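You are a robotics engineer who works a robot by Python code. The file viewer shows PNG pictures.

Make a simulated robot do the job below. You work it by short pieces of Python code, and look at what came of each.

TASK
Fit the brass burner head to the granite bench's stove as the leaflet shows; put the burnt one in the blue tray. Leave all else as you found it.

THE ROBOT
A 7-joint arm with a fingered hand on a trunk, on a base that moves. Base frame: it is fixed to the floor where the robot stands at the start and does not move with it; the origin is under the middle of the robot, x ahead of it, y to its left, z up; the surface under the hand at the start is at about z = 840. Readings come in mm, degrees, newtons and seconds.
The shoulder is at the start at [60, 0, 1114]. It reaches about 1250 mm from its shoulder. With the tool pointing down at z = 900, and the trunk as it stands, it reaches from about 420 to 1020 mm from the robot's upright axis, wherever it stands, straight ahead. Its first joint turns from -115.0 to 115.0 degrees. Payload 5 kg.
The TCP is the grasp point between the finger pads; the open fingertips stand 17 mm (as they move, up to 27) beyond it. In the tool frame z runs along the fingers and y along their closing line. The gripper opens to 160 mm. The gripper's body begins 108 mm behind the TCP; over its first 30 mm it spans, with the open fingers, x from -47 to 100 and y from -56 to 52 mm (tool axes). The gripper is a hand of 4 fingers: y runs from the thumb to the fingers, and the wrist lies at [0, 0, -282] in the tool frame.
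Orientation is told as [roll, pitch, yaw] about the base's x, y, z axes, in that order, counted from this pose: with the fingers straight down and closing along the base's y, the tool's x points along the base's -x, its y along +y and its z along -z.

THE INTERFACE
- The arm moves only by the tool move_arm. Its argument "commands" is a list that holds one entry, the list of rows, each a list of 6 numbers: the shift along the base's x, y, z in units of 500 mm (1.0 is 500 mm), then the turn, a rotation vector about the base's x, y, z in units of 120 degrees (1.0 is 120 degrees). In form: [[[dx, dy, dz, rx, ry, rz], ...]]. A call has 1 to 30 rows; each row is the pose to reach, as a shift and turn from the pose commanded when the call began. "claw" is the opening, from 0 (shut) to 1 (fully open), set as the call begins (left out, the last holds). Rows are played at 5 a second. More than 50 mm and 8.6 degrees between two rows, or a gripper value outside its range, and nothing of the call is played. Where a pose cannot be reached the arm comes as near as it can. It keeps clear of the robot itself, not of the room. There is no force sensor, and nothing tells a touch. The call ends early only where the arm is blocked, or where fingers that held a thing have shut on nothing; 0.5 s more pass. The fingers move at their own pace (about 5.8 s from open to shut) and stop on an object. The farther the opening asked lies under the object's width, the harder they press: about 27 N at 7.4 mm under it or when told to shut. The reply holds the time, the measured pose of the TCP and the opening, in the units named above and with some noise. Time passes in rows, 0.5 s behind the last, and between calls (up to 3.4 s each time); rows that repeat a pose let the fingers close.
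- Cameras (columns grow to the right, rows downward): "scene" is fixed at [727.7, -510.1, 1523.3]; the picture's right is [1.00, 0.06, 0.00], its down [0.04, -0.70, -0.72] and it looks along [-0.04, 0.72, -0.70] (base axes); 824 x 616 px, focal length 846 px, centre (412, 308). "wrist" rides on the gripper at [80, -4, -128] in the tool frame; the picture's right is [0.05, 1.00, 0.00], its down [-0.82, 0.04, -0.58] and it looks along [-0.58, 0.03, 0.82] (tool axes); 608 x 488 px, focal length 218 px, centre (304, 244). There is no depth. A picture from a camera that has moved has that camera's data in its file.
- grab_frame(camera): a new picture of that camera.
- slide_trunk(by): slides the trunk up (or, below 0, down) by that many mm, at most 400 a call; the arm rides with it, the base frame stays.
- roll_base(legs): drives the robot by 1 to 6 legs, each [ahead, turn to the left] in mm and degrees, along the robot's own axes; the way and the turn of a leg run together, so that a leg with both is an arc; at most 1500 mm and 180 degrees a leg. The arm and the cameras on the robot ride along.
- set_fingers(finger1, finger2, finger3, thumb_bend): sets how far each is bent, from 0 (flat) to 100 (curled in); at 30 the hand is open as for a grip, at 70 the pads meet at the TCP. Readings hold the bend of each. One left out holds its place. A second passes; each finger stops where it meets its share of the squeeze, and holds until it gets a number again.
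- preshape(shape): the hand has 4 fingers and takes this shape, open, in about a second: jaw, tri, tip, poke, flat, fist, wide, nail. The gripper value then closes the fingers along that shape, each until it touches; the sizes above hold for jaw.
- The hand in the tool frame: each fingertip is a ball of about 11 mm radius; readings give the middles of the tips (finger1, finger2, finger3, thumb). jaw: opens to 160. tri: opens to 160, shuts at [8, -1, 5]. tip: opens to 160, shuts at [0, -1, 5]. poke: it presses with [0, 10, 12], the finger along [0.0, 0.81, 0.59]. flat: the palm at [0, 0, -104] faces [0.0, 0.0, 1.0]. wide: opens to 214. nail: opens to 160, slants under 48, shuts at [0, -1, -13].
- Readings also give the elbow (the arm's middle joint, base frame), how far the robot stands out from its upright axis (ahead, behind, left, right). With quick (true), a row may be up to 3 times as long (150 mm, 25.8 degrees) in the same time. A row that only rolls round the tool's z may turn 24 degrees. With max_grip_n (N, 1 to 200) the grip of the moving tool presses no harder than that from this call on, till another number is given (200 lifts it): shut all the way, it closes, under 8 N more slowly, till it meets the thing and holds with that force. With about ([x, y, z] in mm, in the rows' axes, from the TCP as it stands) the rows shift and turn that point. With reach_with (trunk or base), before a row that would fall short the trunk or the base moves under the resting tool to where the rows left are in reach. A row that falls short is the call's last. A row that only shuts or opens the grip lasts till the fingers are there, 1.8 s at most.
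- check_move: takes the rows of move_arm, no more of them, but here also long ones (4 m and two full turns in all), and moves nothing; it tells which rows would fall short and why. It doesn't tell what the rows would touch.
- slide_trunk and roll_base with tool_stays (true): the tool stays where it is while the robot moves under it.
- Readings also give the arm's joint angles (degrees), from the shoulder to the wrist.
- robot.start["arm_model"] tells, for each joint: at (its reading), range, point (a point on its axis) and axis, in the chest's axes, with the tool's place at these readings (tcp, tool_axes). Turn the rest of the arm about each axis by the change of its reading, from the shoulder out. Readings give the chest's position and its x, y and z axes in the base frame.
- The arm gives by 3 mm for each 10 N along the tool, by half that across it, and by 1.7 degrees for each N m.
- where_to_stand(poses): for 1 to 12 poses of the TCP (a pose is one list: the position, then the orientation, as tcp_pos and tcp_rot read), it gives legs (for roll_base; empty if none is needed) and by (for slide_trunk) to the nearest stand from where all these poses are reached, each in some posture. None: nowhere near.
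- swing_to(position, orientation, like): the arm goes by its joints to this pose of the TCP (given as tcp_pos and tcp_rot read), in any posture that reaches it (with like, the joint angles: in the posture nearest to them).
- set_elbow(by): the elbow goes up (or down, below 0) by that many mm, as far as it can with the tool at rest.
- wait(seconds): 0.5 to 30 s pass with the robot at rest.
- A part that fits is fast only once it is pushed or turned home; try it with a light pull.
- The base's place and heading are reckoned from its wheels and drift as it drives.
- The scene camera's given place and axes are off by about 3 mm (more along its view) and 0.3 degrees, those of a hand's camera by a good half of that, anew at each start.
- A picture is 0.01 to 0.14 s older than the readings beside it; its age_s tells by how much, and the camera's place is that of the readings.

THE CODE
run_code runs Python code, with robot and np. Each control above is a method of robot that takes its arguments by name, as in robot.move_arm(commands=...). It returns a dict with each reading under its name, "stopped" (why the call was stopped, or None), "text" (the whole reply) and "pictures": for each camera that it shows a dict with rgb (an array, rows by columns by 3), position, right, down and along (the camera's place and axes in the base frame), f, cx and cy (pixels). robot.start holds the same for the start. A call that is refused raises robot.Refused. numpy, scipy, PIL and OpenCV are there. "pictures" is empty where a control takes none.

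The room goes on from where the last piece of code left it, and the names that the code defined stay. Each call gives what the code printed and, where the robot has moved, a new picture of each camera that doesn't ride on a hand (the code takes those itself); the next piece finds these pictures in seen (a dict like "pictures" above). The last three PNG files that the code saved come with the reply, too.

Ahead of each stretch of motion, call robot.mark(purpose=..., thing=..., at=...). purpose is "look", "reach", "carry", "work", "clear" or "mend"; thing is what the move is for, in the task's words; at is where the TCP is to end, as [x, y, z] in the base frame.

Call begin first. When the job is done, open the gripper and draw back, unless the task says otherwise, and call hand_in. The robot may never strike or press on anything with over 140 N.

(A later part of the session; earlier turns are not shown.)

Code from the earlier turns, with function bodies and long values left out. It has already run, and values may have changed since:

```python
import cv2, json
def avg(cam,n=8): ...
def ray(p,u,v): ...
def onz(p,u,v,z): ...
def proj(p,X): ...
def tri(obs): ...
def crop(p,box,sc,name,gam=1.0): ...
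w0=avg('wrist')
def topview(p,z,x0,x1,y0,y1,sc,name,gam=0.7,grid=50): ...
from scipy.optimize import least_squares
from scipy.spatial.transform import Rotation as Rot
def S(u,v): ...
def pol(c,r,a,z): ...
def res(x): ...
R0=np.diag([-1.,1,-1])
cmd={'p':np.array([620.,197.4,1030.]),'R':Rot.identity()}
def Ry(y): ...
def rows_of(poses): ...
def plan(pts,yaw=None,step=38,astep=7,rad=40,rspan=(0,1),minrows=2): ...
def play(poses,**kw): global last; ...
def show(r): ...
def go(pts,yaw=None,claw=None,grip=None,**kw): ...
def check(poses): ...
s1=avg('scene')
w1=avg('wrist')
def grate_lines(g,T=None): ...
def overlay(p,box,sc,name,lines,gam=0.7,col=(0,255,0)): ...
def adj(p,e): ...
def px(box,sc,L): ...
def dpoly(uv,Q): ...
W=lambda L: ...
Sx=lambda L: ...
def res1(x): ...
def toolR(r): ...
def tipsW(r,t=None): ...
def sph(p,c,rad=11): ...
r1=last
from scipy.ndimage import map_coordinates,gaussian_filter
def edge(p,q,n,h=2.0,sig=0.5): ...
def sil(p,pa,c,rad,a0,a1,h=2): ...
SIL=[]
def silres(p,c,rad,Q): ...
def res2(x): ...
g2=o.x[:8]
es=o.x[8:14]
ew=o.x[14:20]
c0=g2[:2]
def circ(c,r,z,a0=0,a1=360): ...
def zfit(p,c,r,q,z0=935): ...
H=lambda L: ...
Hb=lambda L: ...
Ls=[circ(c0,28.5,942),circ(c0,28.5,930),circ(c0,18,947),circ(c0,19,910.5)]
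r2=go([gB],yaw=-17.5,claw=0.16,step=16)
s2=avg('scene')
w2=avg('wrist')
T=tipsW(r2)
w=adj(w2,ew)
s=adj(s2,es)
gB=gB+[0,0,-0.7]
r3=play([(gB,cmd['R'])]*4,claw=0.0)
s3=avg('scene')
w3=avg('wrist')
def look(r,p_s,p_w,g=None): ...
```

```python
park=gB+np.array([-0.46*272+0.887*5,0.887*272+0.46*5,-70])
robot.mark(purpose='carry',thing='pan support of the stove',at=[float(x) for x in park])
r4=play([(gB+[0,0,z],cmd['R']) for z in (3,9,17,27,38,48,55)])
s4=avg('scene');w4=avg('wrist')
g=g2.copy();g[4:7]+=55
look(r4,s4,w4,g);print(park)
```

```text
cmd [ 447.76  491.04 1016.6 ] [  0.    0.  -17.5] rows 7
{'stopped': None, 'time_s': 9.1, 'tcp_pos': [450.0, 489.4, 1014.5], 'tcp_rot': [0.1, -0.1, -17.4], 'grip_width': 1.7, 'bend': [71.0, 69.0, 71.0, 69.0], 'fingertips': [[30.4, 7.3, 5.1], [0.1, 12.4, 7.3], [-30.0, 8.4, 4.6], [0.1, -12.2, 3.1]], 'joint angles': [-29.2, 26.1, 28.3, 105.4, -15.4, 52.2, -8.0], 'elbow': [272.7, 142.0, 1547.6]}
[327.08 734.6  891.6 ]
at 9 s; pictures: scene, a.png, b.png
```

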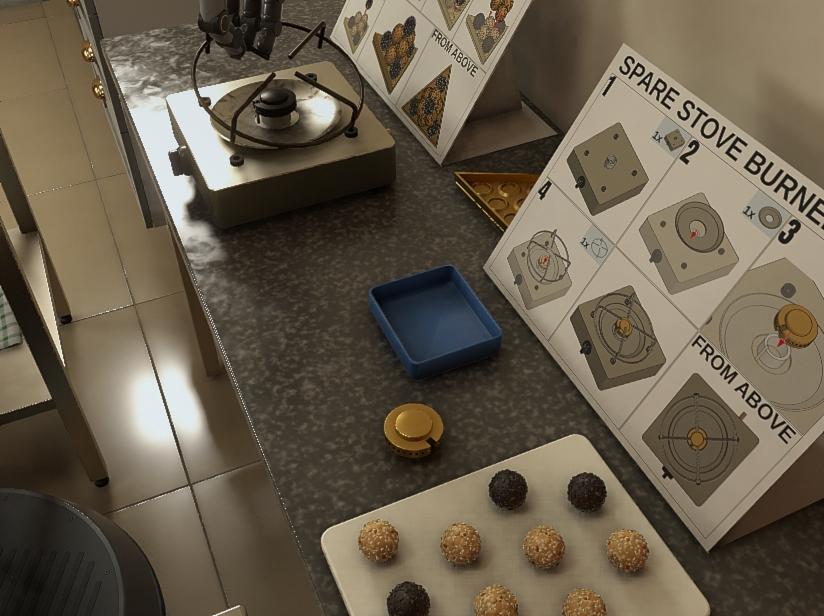

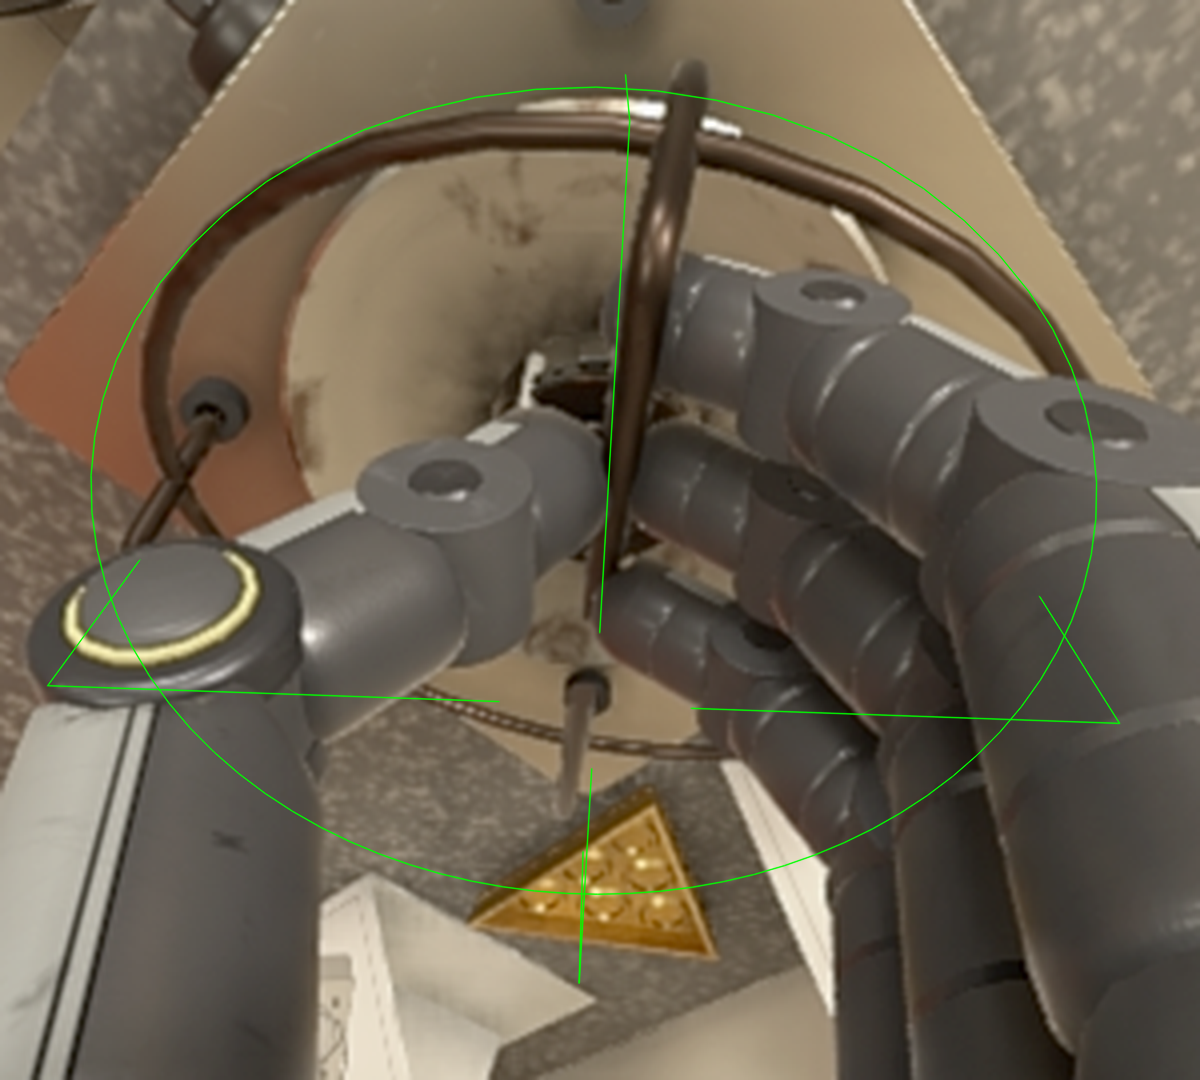

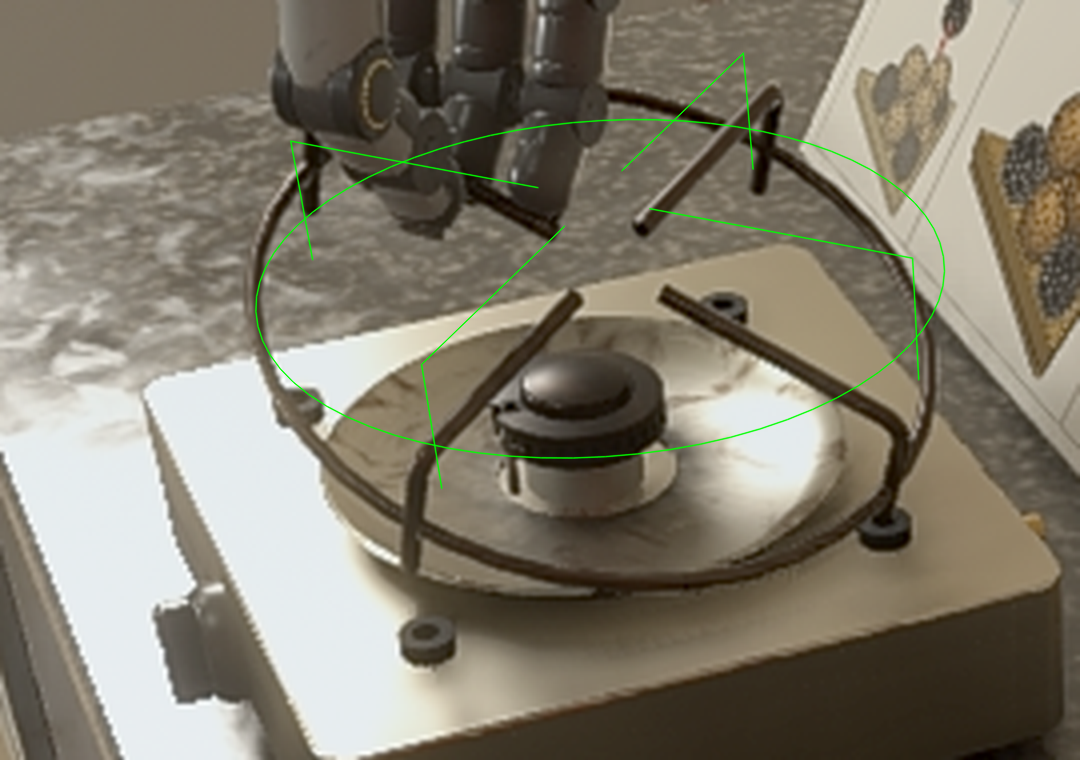

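```python
GR,GZR,GRI=110.0,-27.3,19.8   # frame: origin at the centre, bar height
def gl(R=GR,zr=GZR,zf=-48):
    L=[pol((0,0),R,np.arange(0,361,3),zr)]
    for k in range(4): L.append(np.array([pol((0,0),GRI,90*k,0),pol((0,0),R,90*k,0),pol((0,0),R,90*k,zf)]))
    return L  # ring, A, C, D, B
def gR(x): return Rot.from_rotvec([x[3],x[4],0],degrees=True)*Rot.from_euler('z',x[5],degrees=True)
def gpose(x,**k): return [gR(x).apply(l)+x[:3] for l in gl(**k)]
W=lambda L:px((150,110),4,L);Sx=lambda L:px((130,0),4,L)
s=adj(s4,es);w=adj(w4,ew)
def res(x):
    ring,A,C,D,B=gpose(x[:6],zf=x[6]);r=[]
    for X,q in [(A[0],(577,296)),(C[0],(664,292)),(D[0],(640,229)),(B[0],(558,233)),(A[2],(410,570)),(D[2],(759,190))]: r+=list(proj(s,X)-Sx(q))
    for l,q in [(A,[(450,430),(416,500)]),(C,[(870,408),(897,470)]),(D,[(750,110)]),(ring,[(250,290),(300,432),(500,562),(650,585),(800,553),(930,350),(870,222),(650,101)])]: r+=dpoly(proj(s,l),Sx(q))
    for l,q in [(A,[(150,520)]),(C,[(572,770)]),(B,[(650,300),(622,470),(680,130)]),(ring,[(155,350),(240,215),(400,138),(550,127),(800,177),(960,255),(1060,355),(680,752),(500,720)])]: r+=dpoly(proj(w,l),W(q))
    return r
o=least_squares(res,[500,475,990,10,15,-107,-48]);print(o.x,o.fun);x4=o.x
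L=gpose(x4[:6],zf=x4[6]);print('feet',[l[2] for l in L[1:]])
def res(x):
    r=[]
    for k,q in [(0,(428,631)),(1,(885,520)),(2,(723,302)),(3,(299,399))]: r+=list(proj(s,pol(x[:2],110,x[2]+90*k,x[3]))-Sx(q))
    for k,q in [(0,(213,412)),(1,(587,695))]: r+=list(proj(w,pol(x[:2],110,x[2]+90*k,x[3]))-W(q))
    return r
o=least_squares(res,[490,478,-107,916]);print(o.x,o.fun);st4=o.x
def socks(x): return [circ(pol(x[:2],110,x[2]+90*k,0)[:2],9,x[3]) for k in range(4)]
print([pol(st4[:2],110,st4[2]+90*k,st4[3]) for k in range(4)])
overlay(w,(150,90,450,360),4,'a.png',L+socks(st4));overlay(s,(160,0,400,190),5,'b.png',L+socks(st4))
# finger links
def intool(r,p,u,v,x):
    p=adj(p,ew);Rt=toolR(r);o_=(p['position']-r['tcp_pos'])@Rt;d=ray(p,u,v)@Rt;return o_+d*(x-o_[0])/d[0]
for r,p,q in [(robot.start,w0,[(940,390),(1008,462),(305,453),(283,540)]),(r1,w1,[(802,373),(938,447),(455,457),(310,533)])]:
    print([intool(r,p,a[0]/2,a[1]/2,x) for a,x in zip(q,(41,42,13,16))])
```

```text
[ 507.04  470.19  993.78   14.15   14.81 -111.99  -49.46] [ 0.85 -0.05  0.53 -0.18  1.33 -0.39  0.59 -0.42  0.59 -0.05  0.86  0.27  0.56  0.71  0.25  0.14 -1.22  1.85  1.89  0.52  0.16 -0.45 -0.65 -0.21
 -1.31  1.37  0.69  0.93  1.06 -0.71 -1.11 -1.49  0.13 -0.57 -1.2   0.03 -0.54  0.39  0.75]
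feet [array([451.49, 381.92, 933.22]), array([591.86, 445.43, 911.69]), array([537.57, 582.37, 961.68]), array([397.2 , 518.86, 983.21])]
[ 488.46  477.09 -106.73  917.44] [ 0.41 -0.06  0.27 -0.69  0.16  0.55  0.29  0.09 -0.9  -0.71  0.52  0.04]
[array([456.8 , 371.75, 917.44]), array([593.81, 445.43, 917.44]), array([520.12, 582.43, 917.44]), array([383.12, 508.75, 917.44])]
[array([ 41.  ,  83.39, -21.74]), array([ 42.  ,  71.86, -58.62]), array([ 13.  , -83.34, -20.64]), array([ 16.  , -65.81, -58.73])]
[array([ 41.  ,  50.71, -12.35]), array([ 42.  ,  61.99, -52.81]), array([ 13.  , -44.39, -17.46]), array([ 16.  , -63.97, -55.21])]
at 9 s; pictures: a.png, b.png
```

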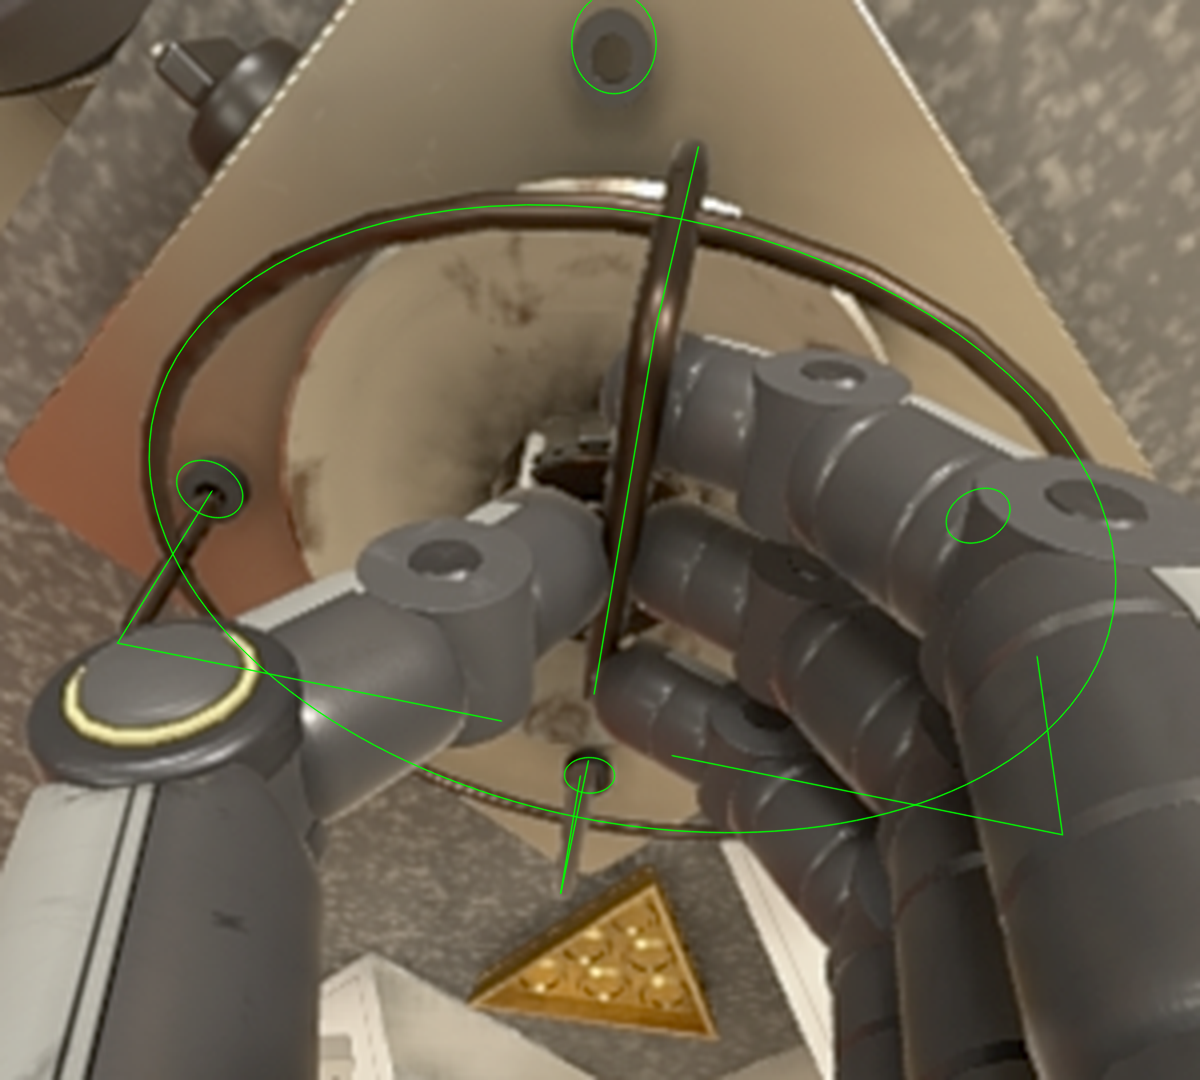

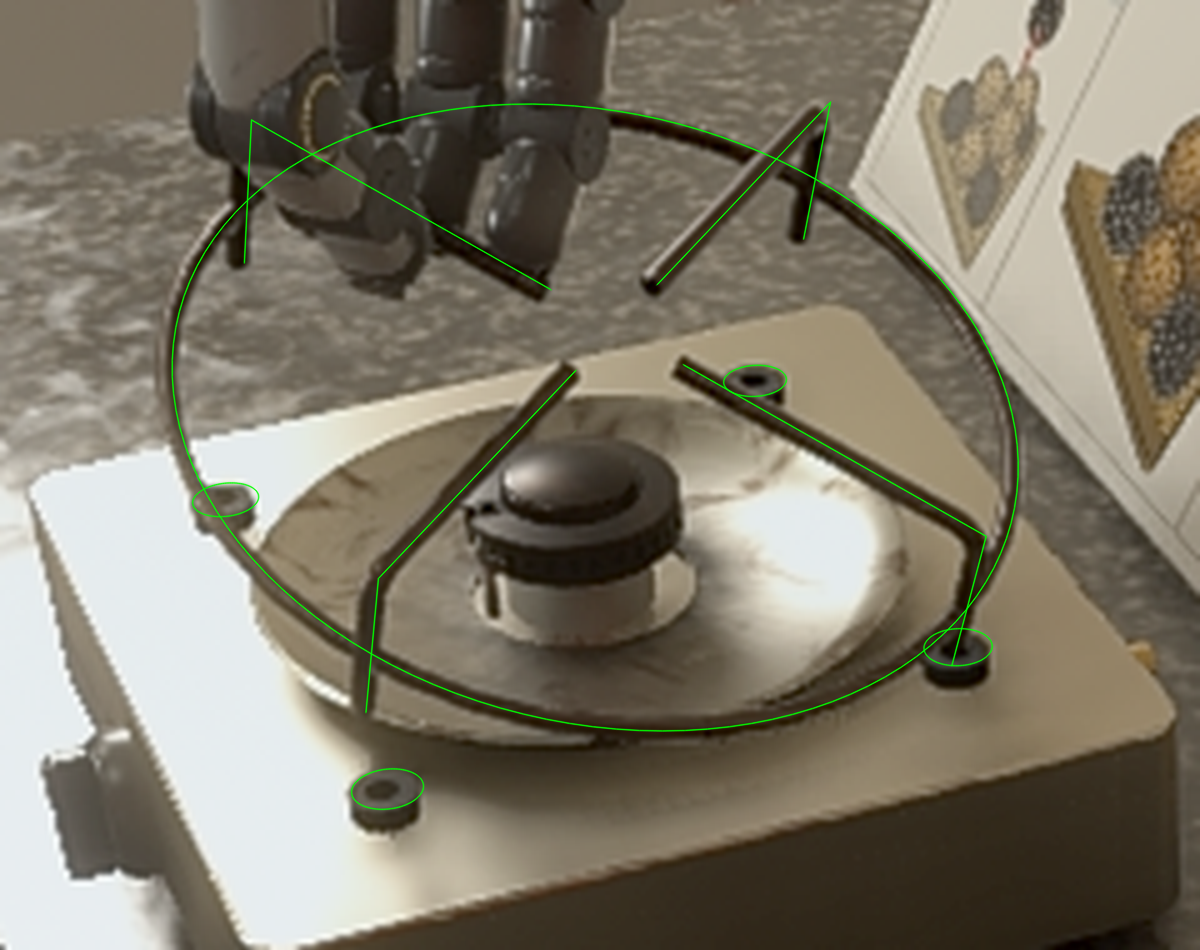

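```python
def prep(p):
    if '_l' not in p: p['_l']=gaussian_filter(np.sqrt(p['rgb'].astype(np.float32)+4)*16,(0.4,0.4,0)).astype(np.float32)
    return p['_l']
def samp(im,P): 
    P=(P-0.5).astype(np.float32); return cv2.remap(im,P[...,0],P[...,1],cv2.INTER_CUBIC,borderMode=cv2.BORDER_REPLICATE)
def gsamples(R=110,Rr=109.3,zr=-27.3):
    P=[];Tn=[]
    for a in np.arange(1.5,360,3):
        if 5<a%90<85: P.append(pol((0,0),Rr,a,zr));Tn.append(pol((0,0),1,a+90,0))
    for k in range(4):
        for r in np.arange(25,101,4): P.append(pol((0,0),r,90*k,0));Tn.append(pol((0,0),1,90*k,0))
        for z in (-10,-13,-16,-19,-35,-38): P.append(pol((0,0),R,90*k,z));Tn.append([0,0,1])
    return np.array(P),np.array(Tn,float)
def wires(p,pa,x,h=3,wrist=False,mask=None,shape=(110,109.3,-27.3)):
    P,Tn=gsamples(*shape);P=gR(x).apply(P)+x[:3];Tn=gR(x).apply(Tn)
    uv=proj(pa,P);t=proj(pa,P+Tn)-uv;t/=np.linalg.norm(t,axis=1)[:,None];n=np.stack([-t[:,1],t[:,0]],1)
    v=P-pa['position'];b=np.cross(v,Tn);b/=np.linalg.norm(b,axis=1)[:,None]
    hw=np.abs(((proj(pa,P+3*b)-uv)*n).sum(1))
    im=prep(p);o=np.arange(-h,h+.01,0.1);out=[]
    f=lambda off: samp(im,uv[:,None]+off[...,None]*n[:,None]).mean(-1)
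    O=o[None]+0*hw[:,None];H_=hw[:,None]
    e1=f(O+H_+0.7)-f(O+H_-0.7);e2=f(O-H_-0.7)-f(O-H_+0.7)
    sc=np.sqrt(np.maximum(e1,0)*np.maximum(e2,0));i=sc.argmax(1)
    Hh,Ww=im.shape[:2]
    for k in range(len(P)):
        q=uv[k]+o[i[k]]*n[k]
        if not(4<q[0]<Ww-4 and 4<q[1]<Hh-4) or i[k] in(0,len(o)-1) or sc[k,i[k]]<10 or v[k]@pa['along']<20: continue
        c=p['rgb'][int(q[1]),int(q[0])].astype(float)
        if wrist and (c[0]-c[2])/(c[0]+c[2]+1)<0.12: continue
        if mask is not None and mask(q): continue
        out.append((k,*q,*n[k]))
    return np.array(out)
def wres(pa,x,ob,shape=(110,109.3,-27.3)):
    P,_=gsamples(*shape);P=gR(x).apply(P[ob[:,0].astype(int)])+x[:3]
    return ((proj(pa,P)-ob[:,1:3])*ob[:,3:5]).sum(1)
x1=np.array([502.1,473.9,958.7,0,0,-107.5])
views=[(s1,0,0),(w0,0,1),(w1,0,1),(w2,0,1),(s4,1,0),(w4,1,1)]
def unpack(z): return z[0:6],z[6:12],[np.r_[z[12:15],0,0,z[15]],z[16:22]],z[22:25],z[25:27],z[27:].reshape(-1,6)
z=np.r_[es,ew,x1[:3],x1[5],x4[:6],110,109.3,-27.3,10,12,np.zeros(36)]
def cam(z,i):
    es_,ew_,X,sh,fr,N=unpack(z);p,k,isw=views[i];return adj(p,ew_+N[i] if isw else es_)
for it,h in enumerate((4,2)):
    es_,ew_,X,sh,fr,N=unpack(z)
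    OB=[wires(p,cam(z,i),X[k],h if isw else h*.7,isw,shape=sh,mask=(lambda q:200<q[0]<285 and q[1]<52) if p is s4 else None) for i,(p,k,isw) in enumerate(views)]
    def res(z):
        es_,ew_,X,sh,fr,N=unpack(z);r=[]
        for i,(p,k,isw) in enumerate(views): r+=list(wres(cam(z,i),X[k],OB[i],sh)/(0.8 if isw else 0.5))
        for k,p,c,th,Q in SIL:
            if not th: r+=list(np.array(silres(adj(p,ew_ if k=='w' else es_),c,fr[0],Q))/2.0)
        return np.r_[r,es_/[3,3,5,.3,.3,.3],ew_/[1.7,1.7,2.5,.17,.17,.17],(N/[.4,.4,.4,.08,.08,.08]).ravel(),(fr-[10,12])/0.3]
    o=least_squares(res,z,loss='soft_l1');z=o.x
    es_,ew_,X,sh,fr,N=unpack(z)
    print([(len(ob),np.std(wres(cam(z,i),X[views[i][1]],ob,sh)).round(2)) for i,ob in enumerate(OB)])
print(es_,ew_,X,sh,fr,N,sep='\n');print(np.sqrt(np.diag(np.linalg.inv(o.jac.T@o.jac)))[:27])
```

```text
[(196, np.float64(0.61)), (33, np.float64(0.89)), (118, np.float64(0.84)), (117, np.float64(0.86)), (157, np.float64(0.69)), (109, np.float64(0.77))]
[(185, np.float64(0.34)), (26, np.float64(0.59)), (110, np.float64(0.42)), (110, np.float64(0.33)), (152, np.float64(0.39)), (110, np.float64(0.45))]
[ 0.01  0.35 -2.63  0.1   0.    0.11]
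[ 0.97 -0.88  2.38  0.06  0.13 -0.11]
[array([ 502.54,  474.17,  959.31,    0.  ,    0.  , -107.45]), array([ 505.83,  470.68,  993.23,   13.25,   14.71, -111.74])]
[109.98 109.65 -26.63]
[10.08 12.  ]
[[ 0.   -0.    0.   -0.    0.    0.  ]
 [-0.04 -0.04 -0.08  0.01  0.03 -0.02]
 [ 0.55  0.28  0.68 -0.03  0.04 -0.02]
 [-0.17 -0.07 -0.16 -0.02 -0.08  0.06]
 [ 0.    0.    0.    0.    0.   -0.  ]
 [-0.33 -0.54 -0.19  0.15  0.   -0.05]]
[1.92 1.48 3.09 0.07 0.09 0.1  0.54 0.48 0.77 0.1  0.11 0.1  0.46 0.61 0.65 0.12 0.49 0.75 0.7  0.12 0.15 0.13 0.32 0.27 0.15 0.29 0.3 ]
at 9 s; pictures: none, as the robot has not moved
```

```python
es,ew,SH=es_.copy(),ew_.copy(),tuple(sh);x1,x4=X[0].copy(),X[1].copy()
def fitst(obs,x0,z=917.0):
    def res(x):
        return np.concatenate([proj(p,pol(x[:2],110,x[2]+90*k,z))-q for p,k,q in obs])
    o=least_squares(res,x0[:3]);print('stove',o.x,o.fun);return np.r_[o.x,z]
s=adj(s4,es);w=adj(w4,ew+N[5])
Q=lambda L:px((160,0),5,L);V=lambda L:px((150,90),4,L)
st=fitst([(s,0,Q((385,789))),(s,1,Q((956,650))),(s,2,Q((754,379))),(s,3,Q((223,500))),(w,0,V((214,491))),(w,1,V((587,773))),(w,3,V((613,50)))],st4)
st1=fitst([(s,k,px((190,40),6,q)) for k,q in enumerate([(341,720),(1029,552),(786,229),(149,366)])],st4)
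ZF=-49
def foot(x,k,z=ZF+3): return gR(x).apply(pol((0,0),110,90*k,z))+x[:3]
xt=np.array([st[0],st[1],959.3,0,0,st[2]])
print(foot(x4,1),foot(xt,1))
def hand_for(x_now,hp,hR,Rg,pg):
    D=Rg*gR(x_now).inv();return D.apply(np.array(hp)-x_now[:3])+pg,D*hR
def tilted(xt,deg):
    ax=pol((0,0),1,xt[5]+180,0);Rg=Rot.from_rotvec(ax*deg,degrees=True)*gR(xt)
    return Rg,foot(xt,1)-Rg.apply(pol((0,0),110,90,ZF+3))
Rg,pg=tilted(xt,5.5);print([Rg.apply(pol((0,0),110,90*k,ZF))+pg for k in range(4)])
hp=np.array(r4['tcp_pos']);hR=cmd['R'];poses=[]
rv=(Rg*gR(x4).inv()).as_rotvec()
for t in (0.08,0.22,0.38,0.54,0.7,0.84,0.95,1):
    Rt=Rot.from_rotvec(rv*t)*gR(x4);f=foot(x4,1)*(1-t)+foot(xt,1)*t
    poses.append(hand_for(x4,hp,hR,Rt,f-Rt.apply(pol((0,0),110,90,ZF+3))))
for p,R in poses: print(p,R.as_euler('xyz',degrees=True))
check(poses)
```

```text
stove [ 487.62  477.22 -106.74] [-0.46  1.06 -0.31  0.27 -0.66  1.08 -0.56  0.83  0.33 -0.18  0.87  0.63  0.81  0.51]
stove [ 502.38  475.28 -107.52] [-0.06 -0.14 -0.04 -0.02  0.11 -0.16  0.    0.34]
[591.91 444.44 915.  ] [592.96 445.53 913.3 ]
[array([456.14, 371.82, 920.86]), array([592.68, 445.61, 910.31]), array([519.52, 582.49, 920.86]), array([382.98, 508.7 , 931.4 ])]
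[ 448.37  489.91 1011.67] [ -0.58  -1.03 -17.07]
[ 445.59  490.66 1006.65] [ -1.62  -2.81 -16.29]
[ 442.56  491.33 1000.81] [ -2.84  -4.84 -15.37]
[439.68 491.78 994.87] [ -4.1   -6.84 -14.39]
[436.96 492.02 988.85] [ -5.39  -8.82 -13.37]
[434.72 492.04 983.51] [ -6.56 -10.54 -12.43]
[433.04 491.95 979.28] [ -7.51 -11.87 -11.66]
[432.31 491.87 977.34] [ -7.95 -12.47 -11.3 ]
every row is in reach
fingertips at the last pose, as now bent (base frame): [[406.0, 504.0, 965.0], [436.0, 502.0, 969.0], [463.0, 493.0, 978.0], [430.0, 480.0, 976.0]]
at 9 s; pictures: scene
```

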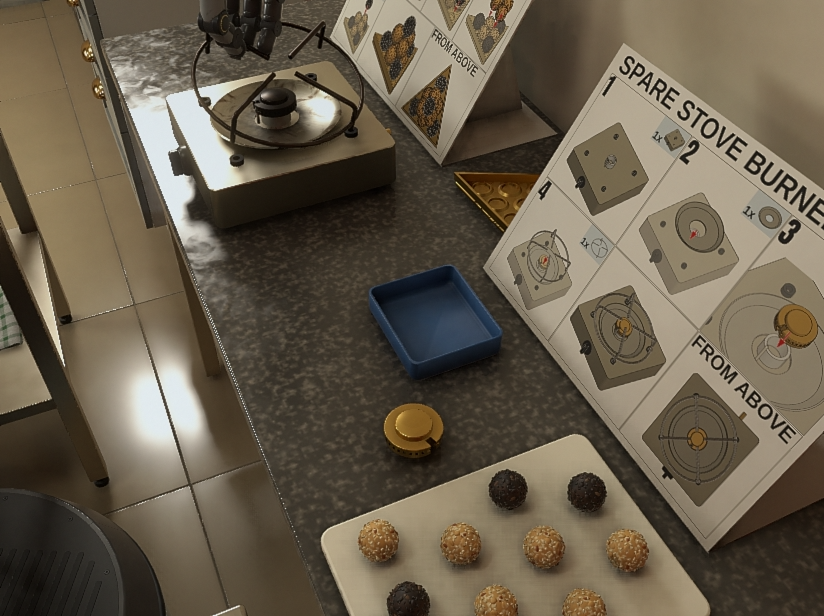

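```python
robot.mark(purpose='mend',thing='pan support of the stove',at=[432,492,961])
r5=play(poses)
s5=avg('scene');w5=avg('wrist')
def fitg(ps,pw,x,hs=(6,3,2),smask=None,wmask=None):
    s=adj(ps,es);w=adj(pw,ew);x=np.array(x,float);n=np.zeros(6)
    for h in hs:
        ob_s=wires(ps,s,x,h*.7,False,smask,SH);ob_w=wires(pw,adj(pw,ew+n),x,h,True,wmask,SH)
        f=lambda z:np.r_[wres(s,z[:6],ob_s,SH)/.5,wres(adj(pw,ew+z[6:]),z[:6],ob_w,SH)/.7,z[6:]/[.3,.3,.3,.06,.06,.06]]
        o=least_squares(f,np.r_[x,n],loss='soft_l1');x,n=o.x[:6],o.x[6:]
    print('grate',x,'n',n,len(ob_s),len(ob_w),np.std(o.fun).round(2));return x,n
x5,n5=fitg(s5,w5,np.r_[pg,pol((0,0),5.5,xt[5]+180,0)[:2],xt[5]])
st=fitst([(s,0,Q((385,789))),(s,1,Q((956,650))),(s,2,Q((754,379))),(s,3,Q((223,500))),(w,0,V((214,491))),(w,1,V((587,773))),(w,3,V((613,50)))],st4,917.6)
for k in range(4): print(foot(x5,k,ZF)-pol(st[:2],110,st[2]+90*k,st[3]))
L=gpose(x5,zf=ZF,zr=SH[2])+socks(st)
overlay(adj(w5,ew+n5),(130,80,470,380),3.5,'a.png',L);overlay(adj(s5,es),(160,0,400,190),5,'b.png',L)
```

```text
cmd [432.31 491.87 977.34] [ -7.95 -12.47 -11.3 ] rows 8
{'stopped': None, 'time_s': 11.2, 'tcp_pos': [433.6, 491.7, 976.3], 'tcp_rot': [-7.7, -12.6, -11.3], 'grip_width': 2.3, 'bend': [71.0, 70.0, 71.0, 69.0], 'fingertips': [[30.4, 7.3, 5.1], [0.5, 10.8, 6.2], [-30.2, 6.9, 5.1], [0.1, -12.2, 3.1]], 'joint angles': [-41.9, 28.9, 22.4, 106.6, -31.0, 54.7, 4.2], 'elbow': [251.4, 197.7, 1529.1]}
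grate [ 491.6   475.74  969.27    3.43    4.75 -107.79] n [-0.16 -0.05  0.13  0.07 -0.04  0.05] 173 100 0.77
stove [ 487.62  477.1  -106.78] [-0.59  0.7  -0.36 -0.05 -0.67  0.75 -0.63  0.47  0.03  0.04  0.73  0.94  0.75  0.59]
[-2.08  2.25 -0.56]
[-1.1   0.03 -7.75]
[1.93 0.89 6.41]
[ 0.94  3.11 13.59]
at 11 s; pictures: scene, a.png, b.png
```

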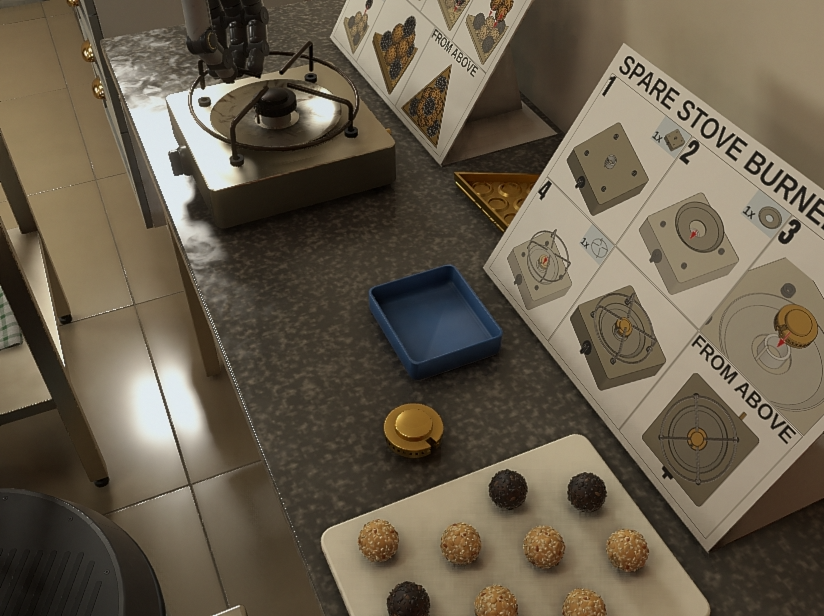

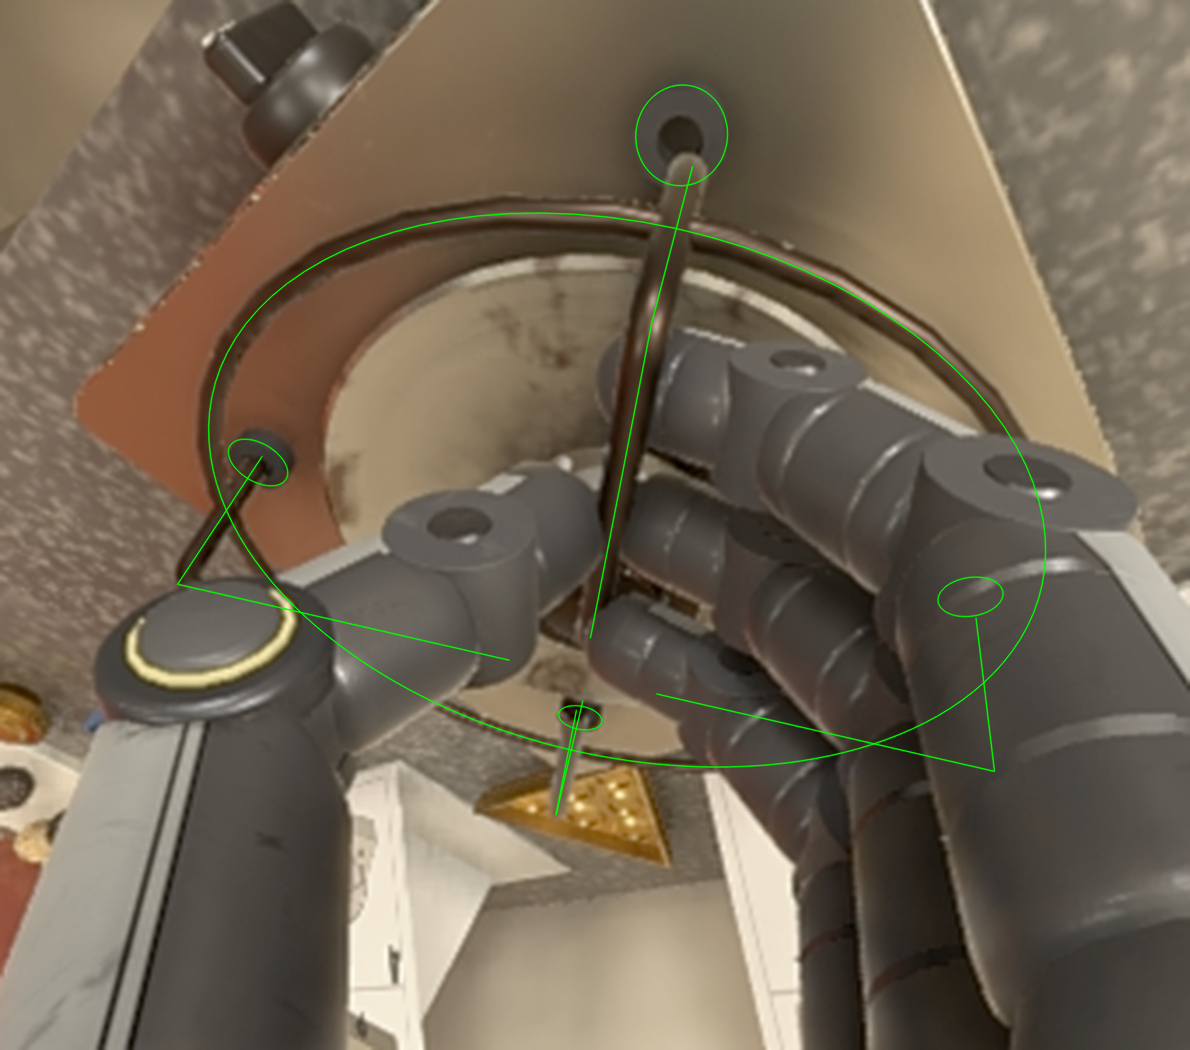

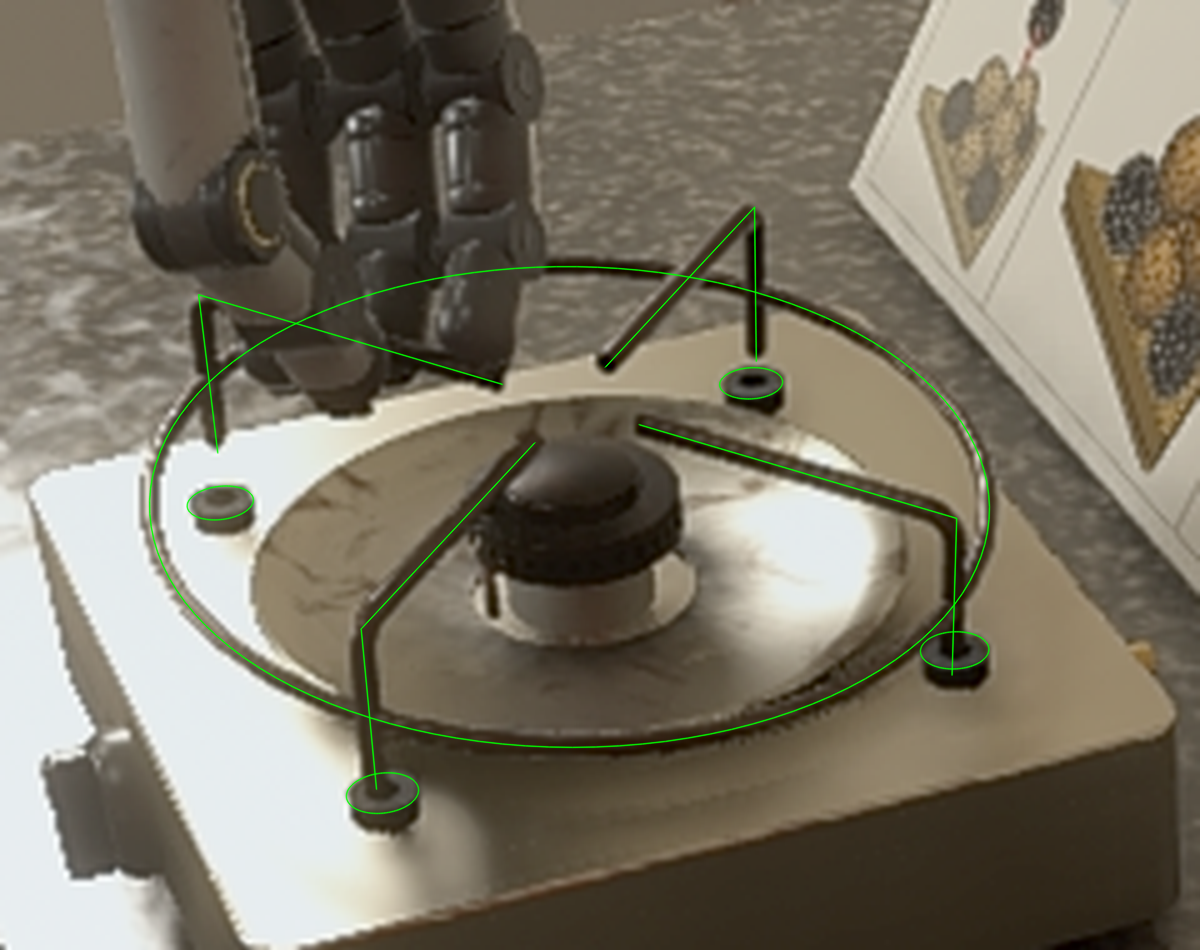

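```python
xt=np.array([488.0,477.2,959.0,0,0,-106.95])
hp=(np.array(r5['tcp_pos'])+cmd['p'])/2;hR=cmd['R']
poses=[hand_for(x5,hp,hR,*tilted(xt,d)) for d in (4.8,3.6,2.4,1.2,0.3,0)]
r6=play(poses)
s6=avg('scene');w6=avg('wrist')
x6,n6=fitg(s6,w6,xt,(3,2))
for k in range(4): print(foot(x6,k,ZF)-pol(st[:2],110,st[2]+90*k,st[3]))
overlay(adj(w6,ew+n6),(130,80,470,380),3.5,'a.png',[]);overlay(adj(s6,es),(160,0,400,190),5,'b.png',[])
```

```text
cmd [428.74 492.66 960.71] [-10.5  -17.78  -9.8 ] rows 6
{'stopped': None, 'time_s': 12.9, 'tcp_pos': [429.8, 493.8, 961.0], 'tcp_rot': [-10.6, -17.8, -9.6], 'grip_width': 2.0, 'bend': [71.0, 70.0, 72.0, 69.0], 'fingertips': [[30.4, 7.3, 5.1], [0.5, 10.8, 6.2], [-29.8, 6.9, 4.0], [0.1, -12.2, 3.1]], 'joint angles': [-46.8, 30.6, 19.7, 107.3, -36.9, 55.7, 10.3], 'elbow': [246.5, 222.9, 1526.1]}
grate [ 488.    476.97  959.      0.03    0.14 -107.25] n [-0.58 -1.28 -0.74  0.08 -0.08  0.02] 165 79 0.86
[-0.61  0.16 -7.58]
[-0.   -0.98 -7.88]
[ 1.14 -0.37 -7.62]
[ 0.53  0.77 -7.32]
at 13 s; pictures: scene, a.png, b.png
```

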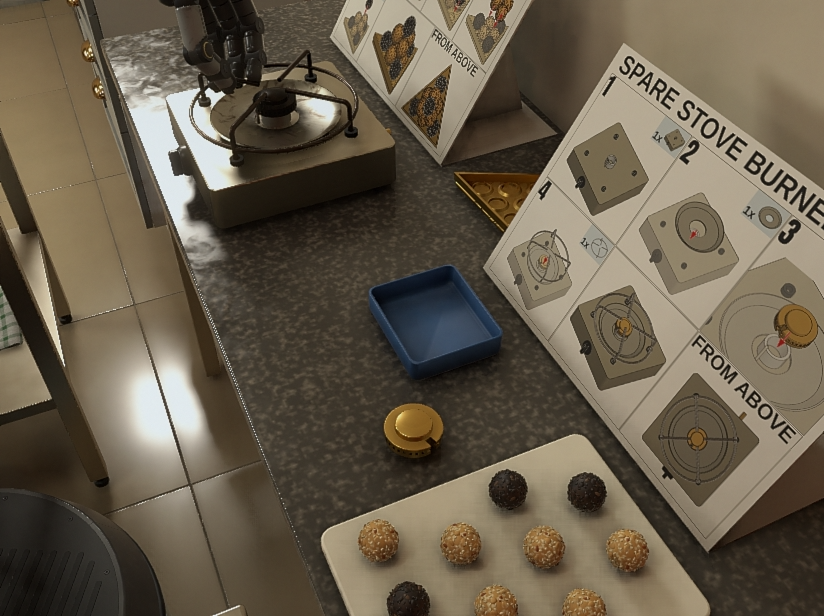

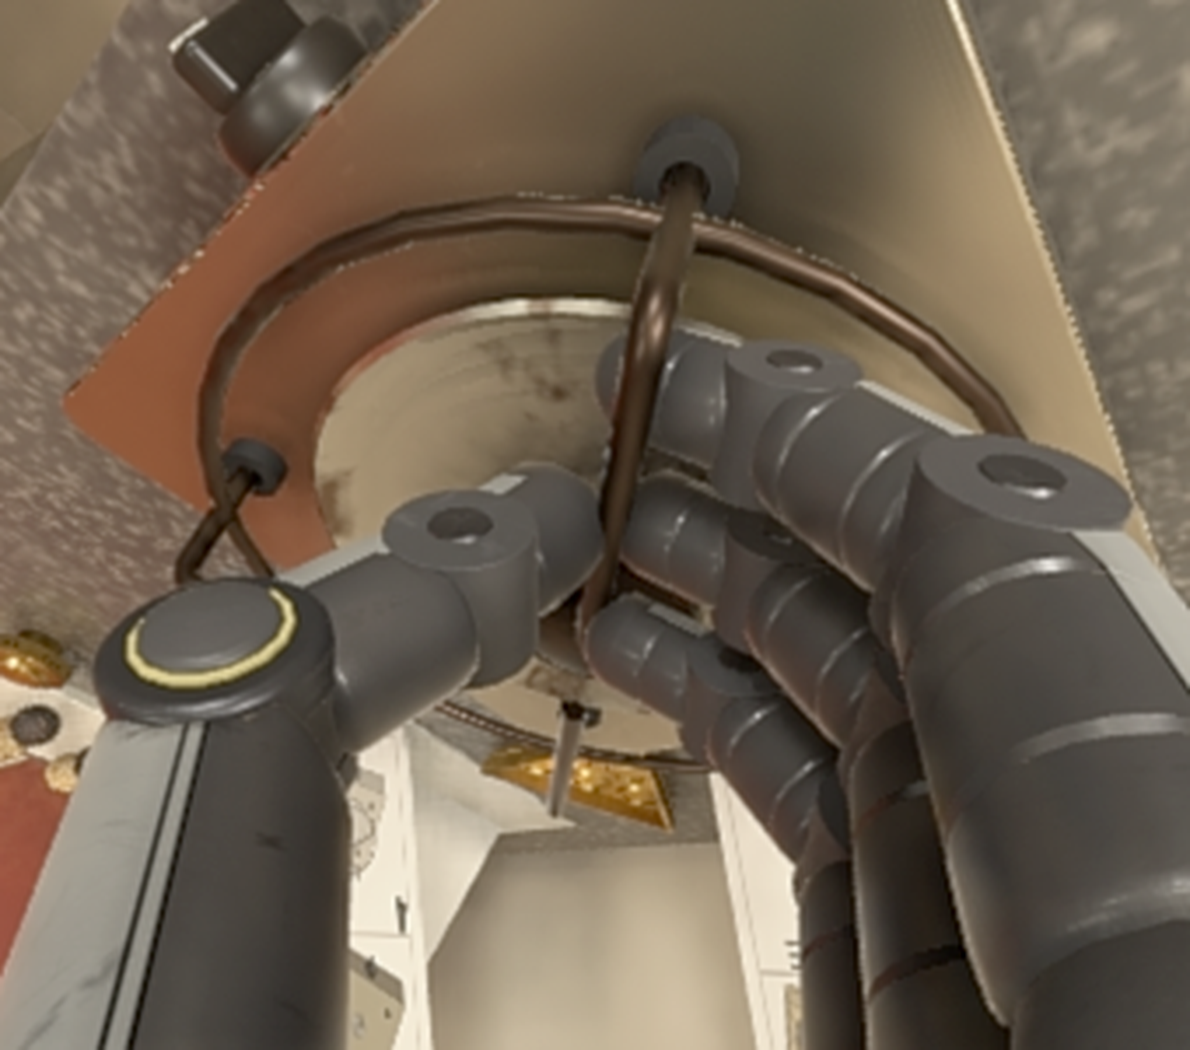

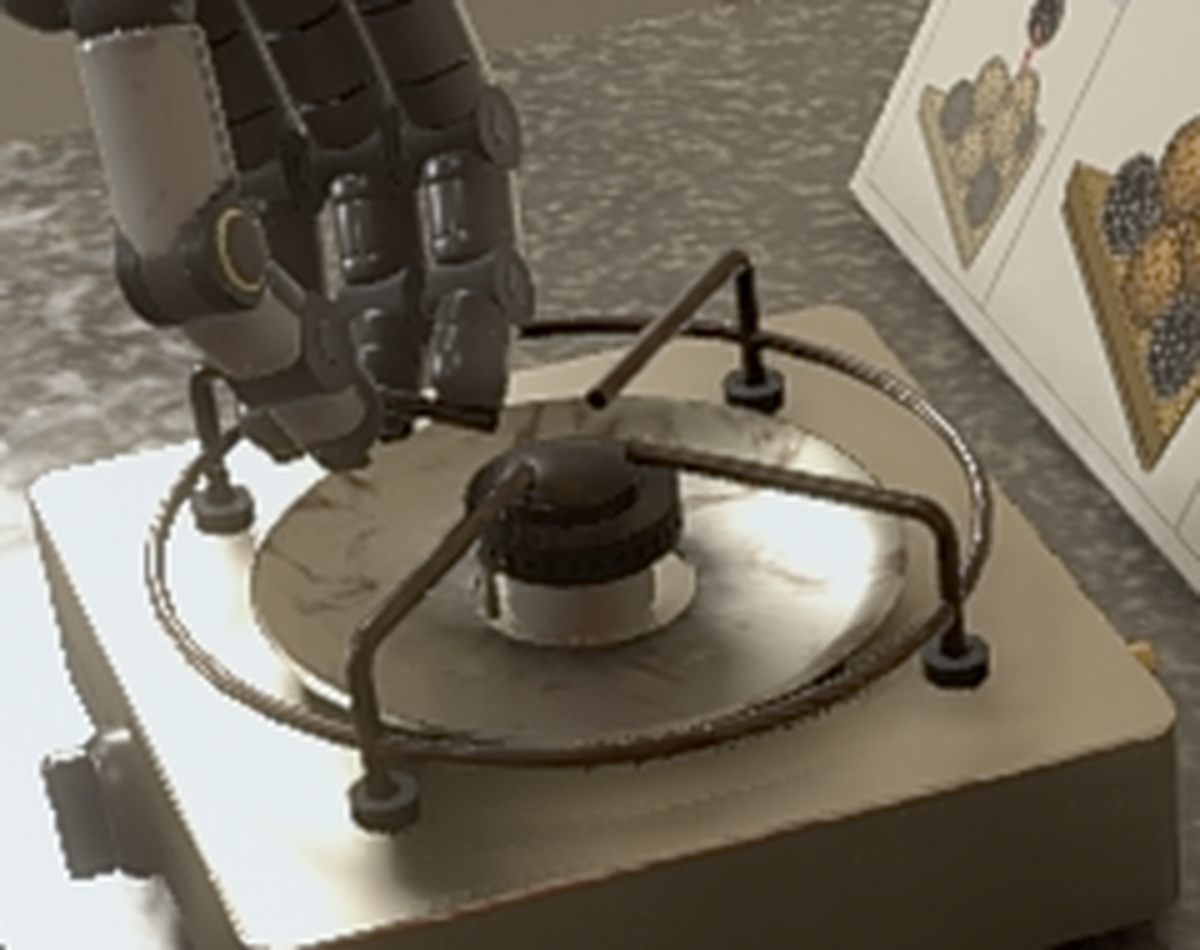

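```python
def grasp_grate(x):
    ua=x[5]+135;R=Rot.from_euler('xyz',[15.8,0,ua-90],degrees=True)
    mid=pol(x[:2],-11.6,ua,x[2]-0.7)
    return mid-R.as_matrix()@R0@np.array([0,57.3,6]),R
gp,gRr=grasp_grate(x6);print(gp,gRr.as_euler('xyz',degrees=True))
robot.mark(purpose='mend',thing='pan support of the stove',at=[float(v) for v in gp])
play([(cmd['p'],cmd['R'])],claw=0.2)
poses=plan([cmd['p']+[0,0,52],gp+[0,0,62],gp+[0,0,22]],yaw=gRr,rad=18,step=25,astep=8,rspan=(0.2,0.9))
for p,R in poses: print(p,R.as_euler('xyz',degrees=True),(p+np.array([[30,66,6],[-30,66,6],[0,-68,4]])@(R.as_matrix()@R0).T)[:,2])
check(poses)
```

```text
[427.5  445.14 948.47] [ 15.8    0.   -62.25]
cmd [428.74 492.66 960.71] [-10.5  -17.78  -9.8 ] rows 1
{'stopped': None, 'time_s': 14.2, 'tcp_pos': [429.7, 493.6, 961.4], 'tcp_rot': [-10.3, -17.7, -9.9], 'grip_width': 31.4, 'bend': [62.0, 62.0, 63.0, 62.0], 'fingertips': [[30.2, 26.0, 5.9], [0.6, 25.6, 6.1], [-29.6, 25.1, 5.9], [0.0, -28.2, 4.1]], 'joint angles': [-46.7, 30.5, 19.8, 107.2, -36.7, 55.7, 10.1], 'elbow': [246.1, 220.1, 1522.8]}
[428.74 492.66 963.16] [-10.5  -17.78  -9.8 ] [936.93 955.25 971.22]
[428.74 492.66 969.14] [-10.5  -17.78  -9.8 ] [942.91 961.23 977.2 ]
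[428.74 492.66 978.65] [-10.5  -17.78  -9.8 ] [952.42 970.74 986.71]
[428.74 492.66 990.  ] [ -8.94 -17.55 -12.46] [965.52 983.62 996.31]
[ 428.72  491.87 1001.29] [ -4.72 -16.55 -19.76] [ 981.81  998.9  1002.83]
[ 428.55  485.23 1010.05] [ -0.69 -15.05 -26.91] [ 995.7  1011.28 1006.97]
[ 428.26  474.15 1011.83] [  3.09 -13.09 -33.89] [1002.68 1016.26 1004.37]
[ 427.96  462.81 1011.29] [  6.57 -10.7  -40.67] [1007.29 1018.42  999.73]
[ 427.68  452.04 1008.15] [  9.72  -7.93 -47.23] [1009.19 1017.47  992.88]
[427.52 445.88 998.95] [ 12.51  -4.83 -53.6 ] [1004.84 1009.88  980.39]
[427.5  445.14 987.67] [ 14.93  -1.44 -59.78] [998.12 999.63 966.3 ]
[427.5  445.14 978.41] [ 15.8    0.   -62.25] [990.61 990.61 956.05]
[427.5  445.14 972.68] [ 15.8    0.   -62.25] [984.88 984.88 950.32]
[427.5  445.14 970.47] [ 15.8    0.   -62.25] [982.67 982.67 948.11]
every row is in reach
fingertips at the last pose, as now bent (base frame): [[437.0, 484.0, 972.0], [451.0, 458.0, 972.0], [464.0, 431.0, 972.0], [404.0, 433.0, 959.0]]
at 14 s; pictures: scene
```

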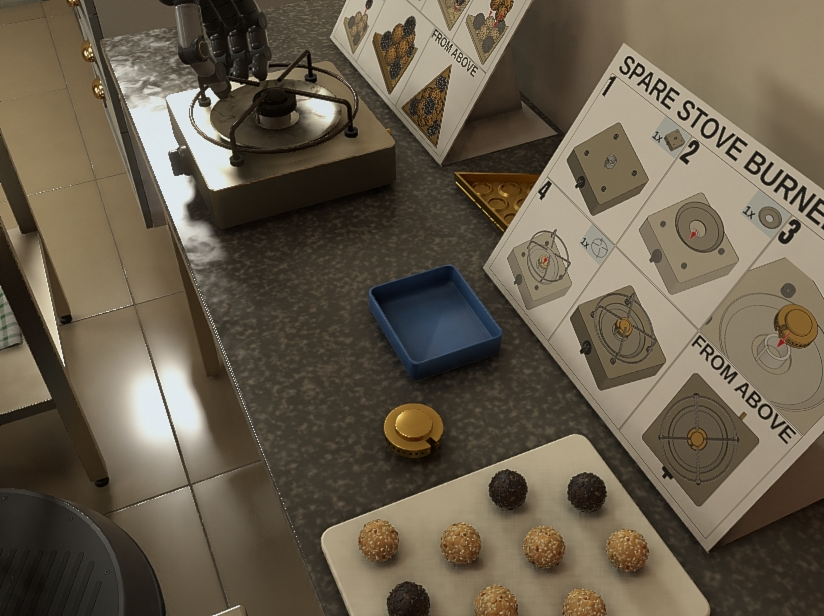

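```python
r7=play(poses[1:],claw=0.6875)
s7=avg('scene');w7=avg('wrist')
x7,n7=fitg(s7,w7,x6,(3,2))
def tipsG(r,x):
    ua=np.radians(x[5]+135);M=np.array([[-np.sin(ua),np.cos(ua),0],[np.cos(ua),np.sin(ua),0],[0,0,1]])
    return (tipsW(r)-x[:3])@M.T
print(tipsG(r7,x7))
T=tipsW(r7);w=adj(w7,ew);s=adj(s7,es)
overlay(w,(100,60,520,380),3,'a.png',gpose(x7,zr=SH[2])+[sph(w,c,10) for c in T]);overlay(s,(130,0,400,190),4,'b.png',[sph(s,c,10) for c in T])
```

```text
cmd [427.5  445.14 970.47] [ 15.8    0.   -62.25] rows 13
{'stopped': None, 'time_s': 17.1, 'tcp_pos': [427.0, 446.3, 970.5], 'tcp_rot': [15.7, 0.0, -62.3], 'grip_width': 108.3, 'bend': [42.0, 43.0, 43.0, 44.0], 'fingertips': [[29.3, 65.5, 7.3], [0.3, 65.8, 5.8], [-28.7, 65.5, 6.1], [-0.3, -66.7, 4.6]], 'joint angles': [-43.3, 17.5, 11.9, 124.7, -24.4, 26.0, 47.4], 'elbow': [194.3, 135.3, 1578.3]}
grate [ 488.44  474.9   959.67   -0.01    0.1  -107.01] n [ 0.41 -0.   -0.42  0.01  0.04  0.04] 184 134 0.7
[[  32.55   -2.49   21.53]
 [   3.55   -2.76   23.05]
 [ -25.45   -3.11   22.68]
 [   3.6  -130.64  -11.65]]
at 17 s; pictures: scene, a.png, b.png
```

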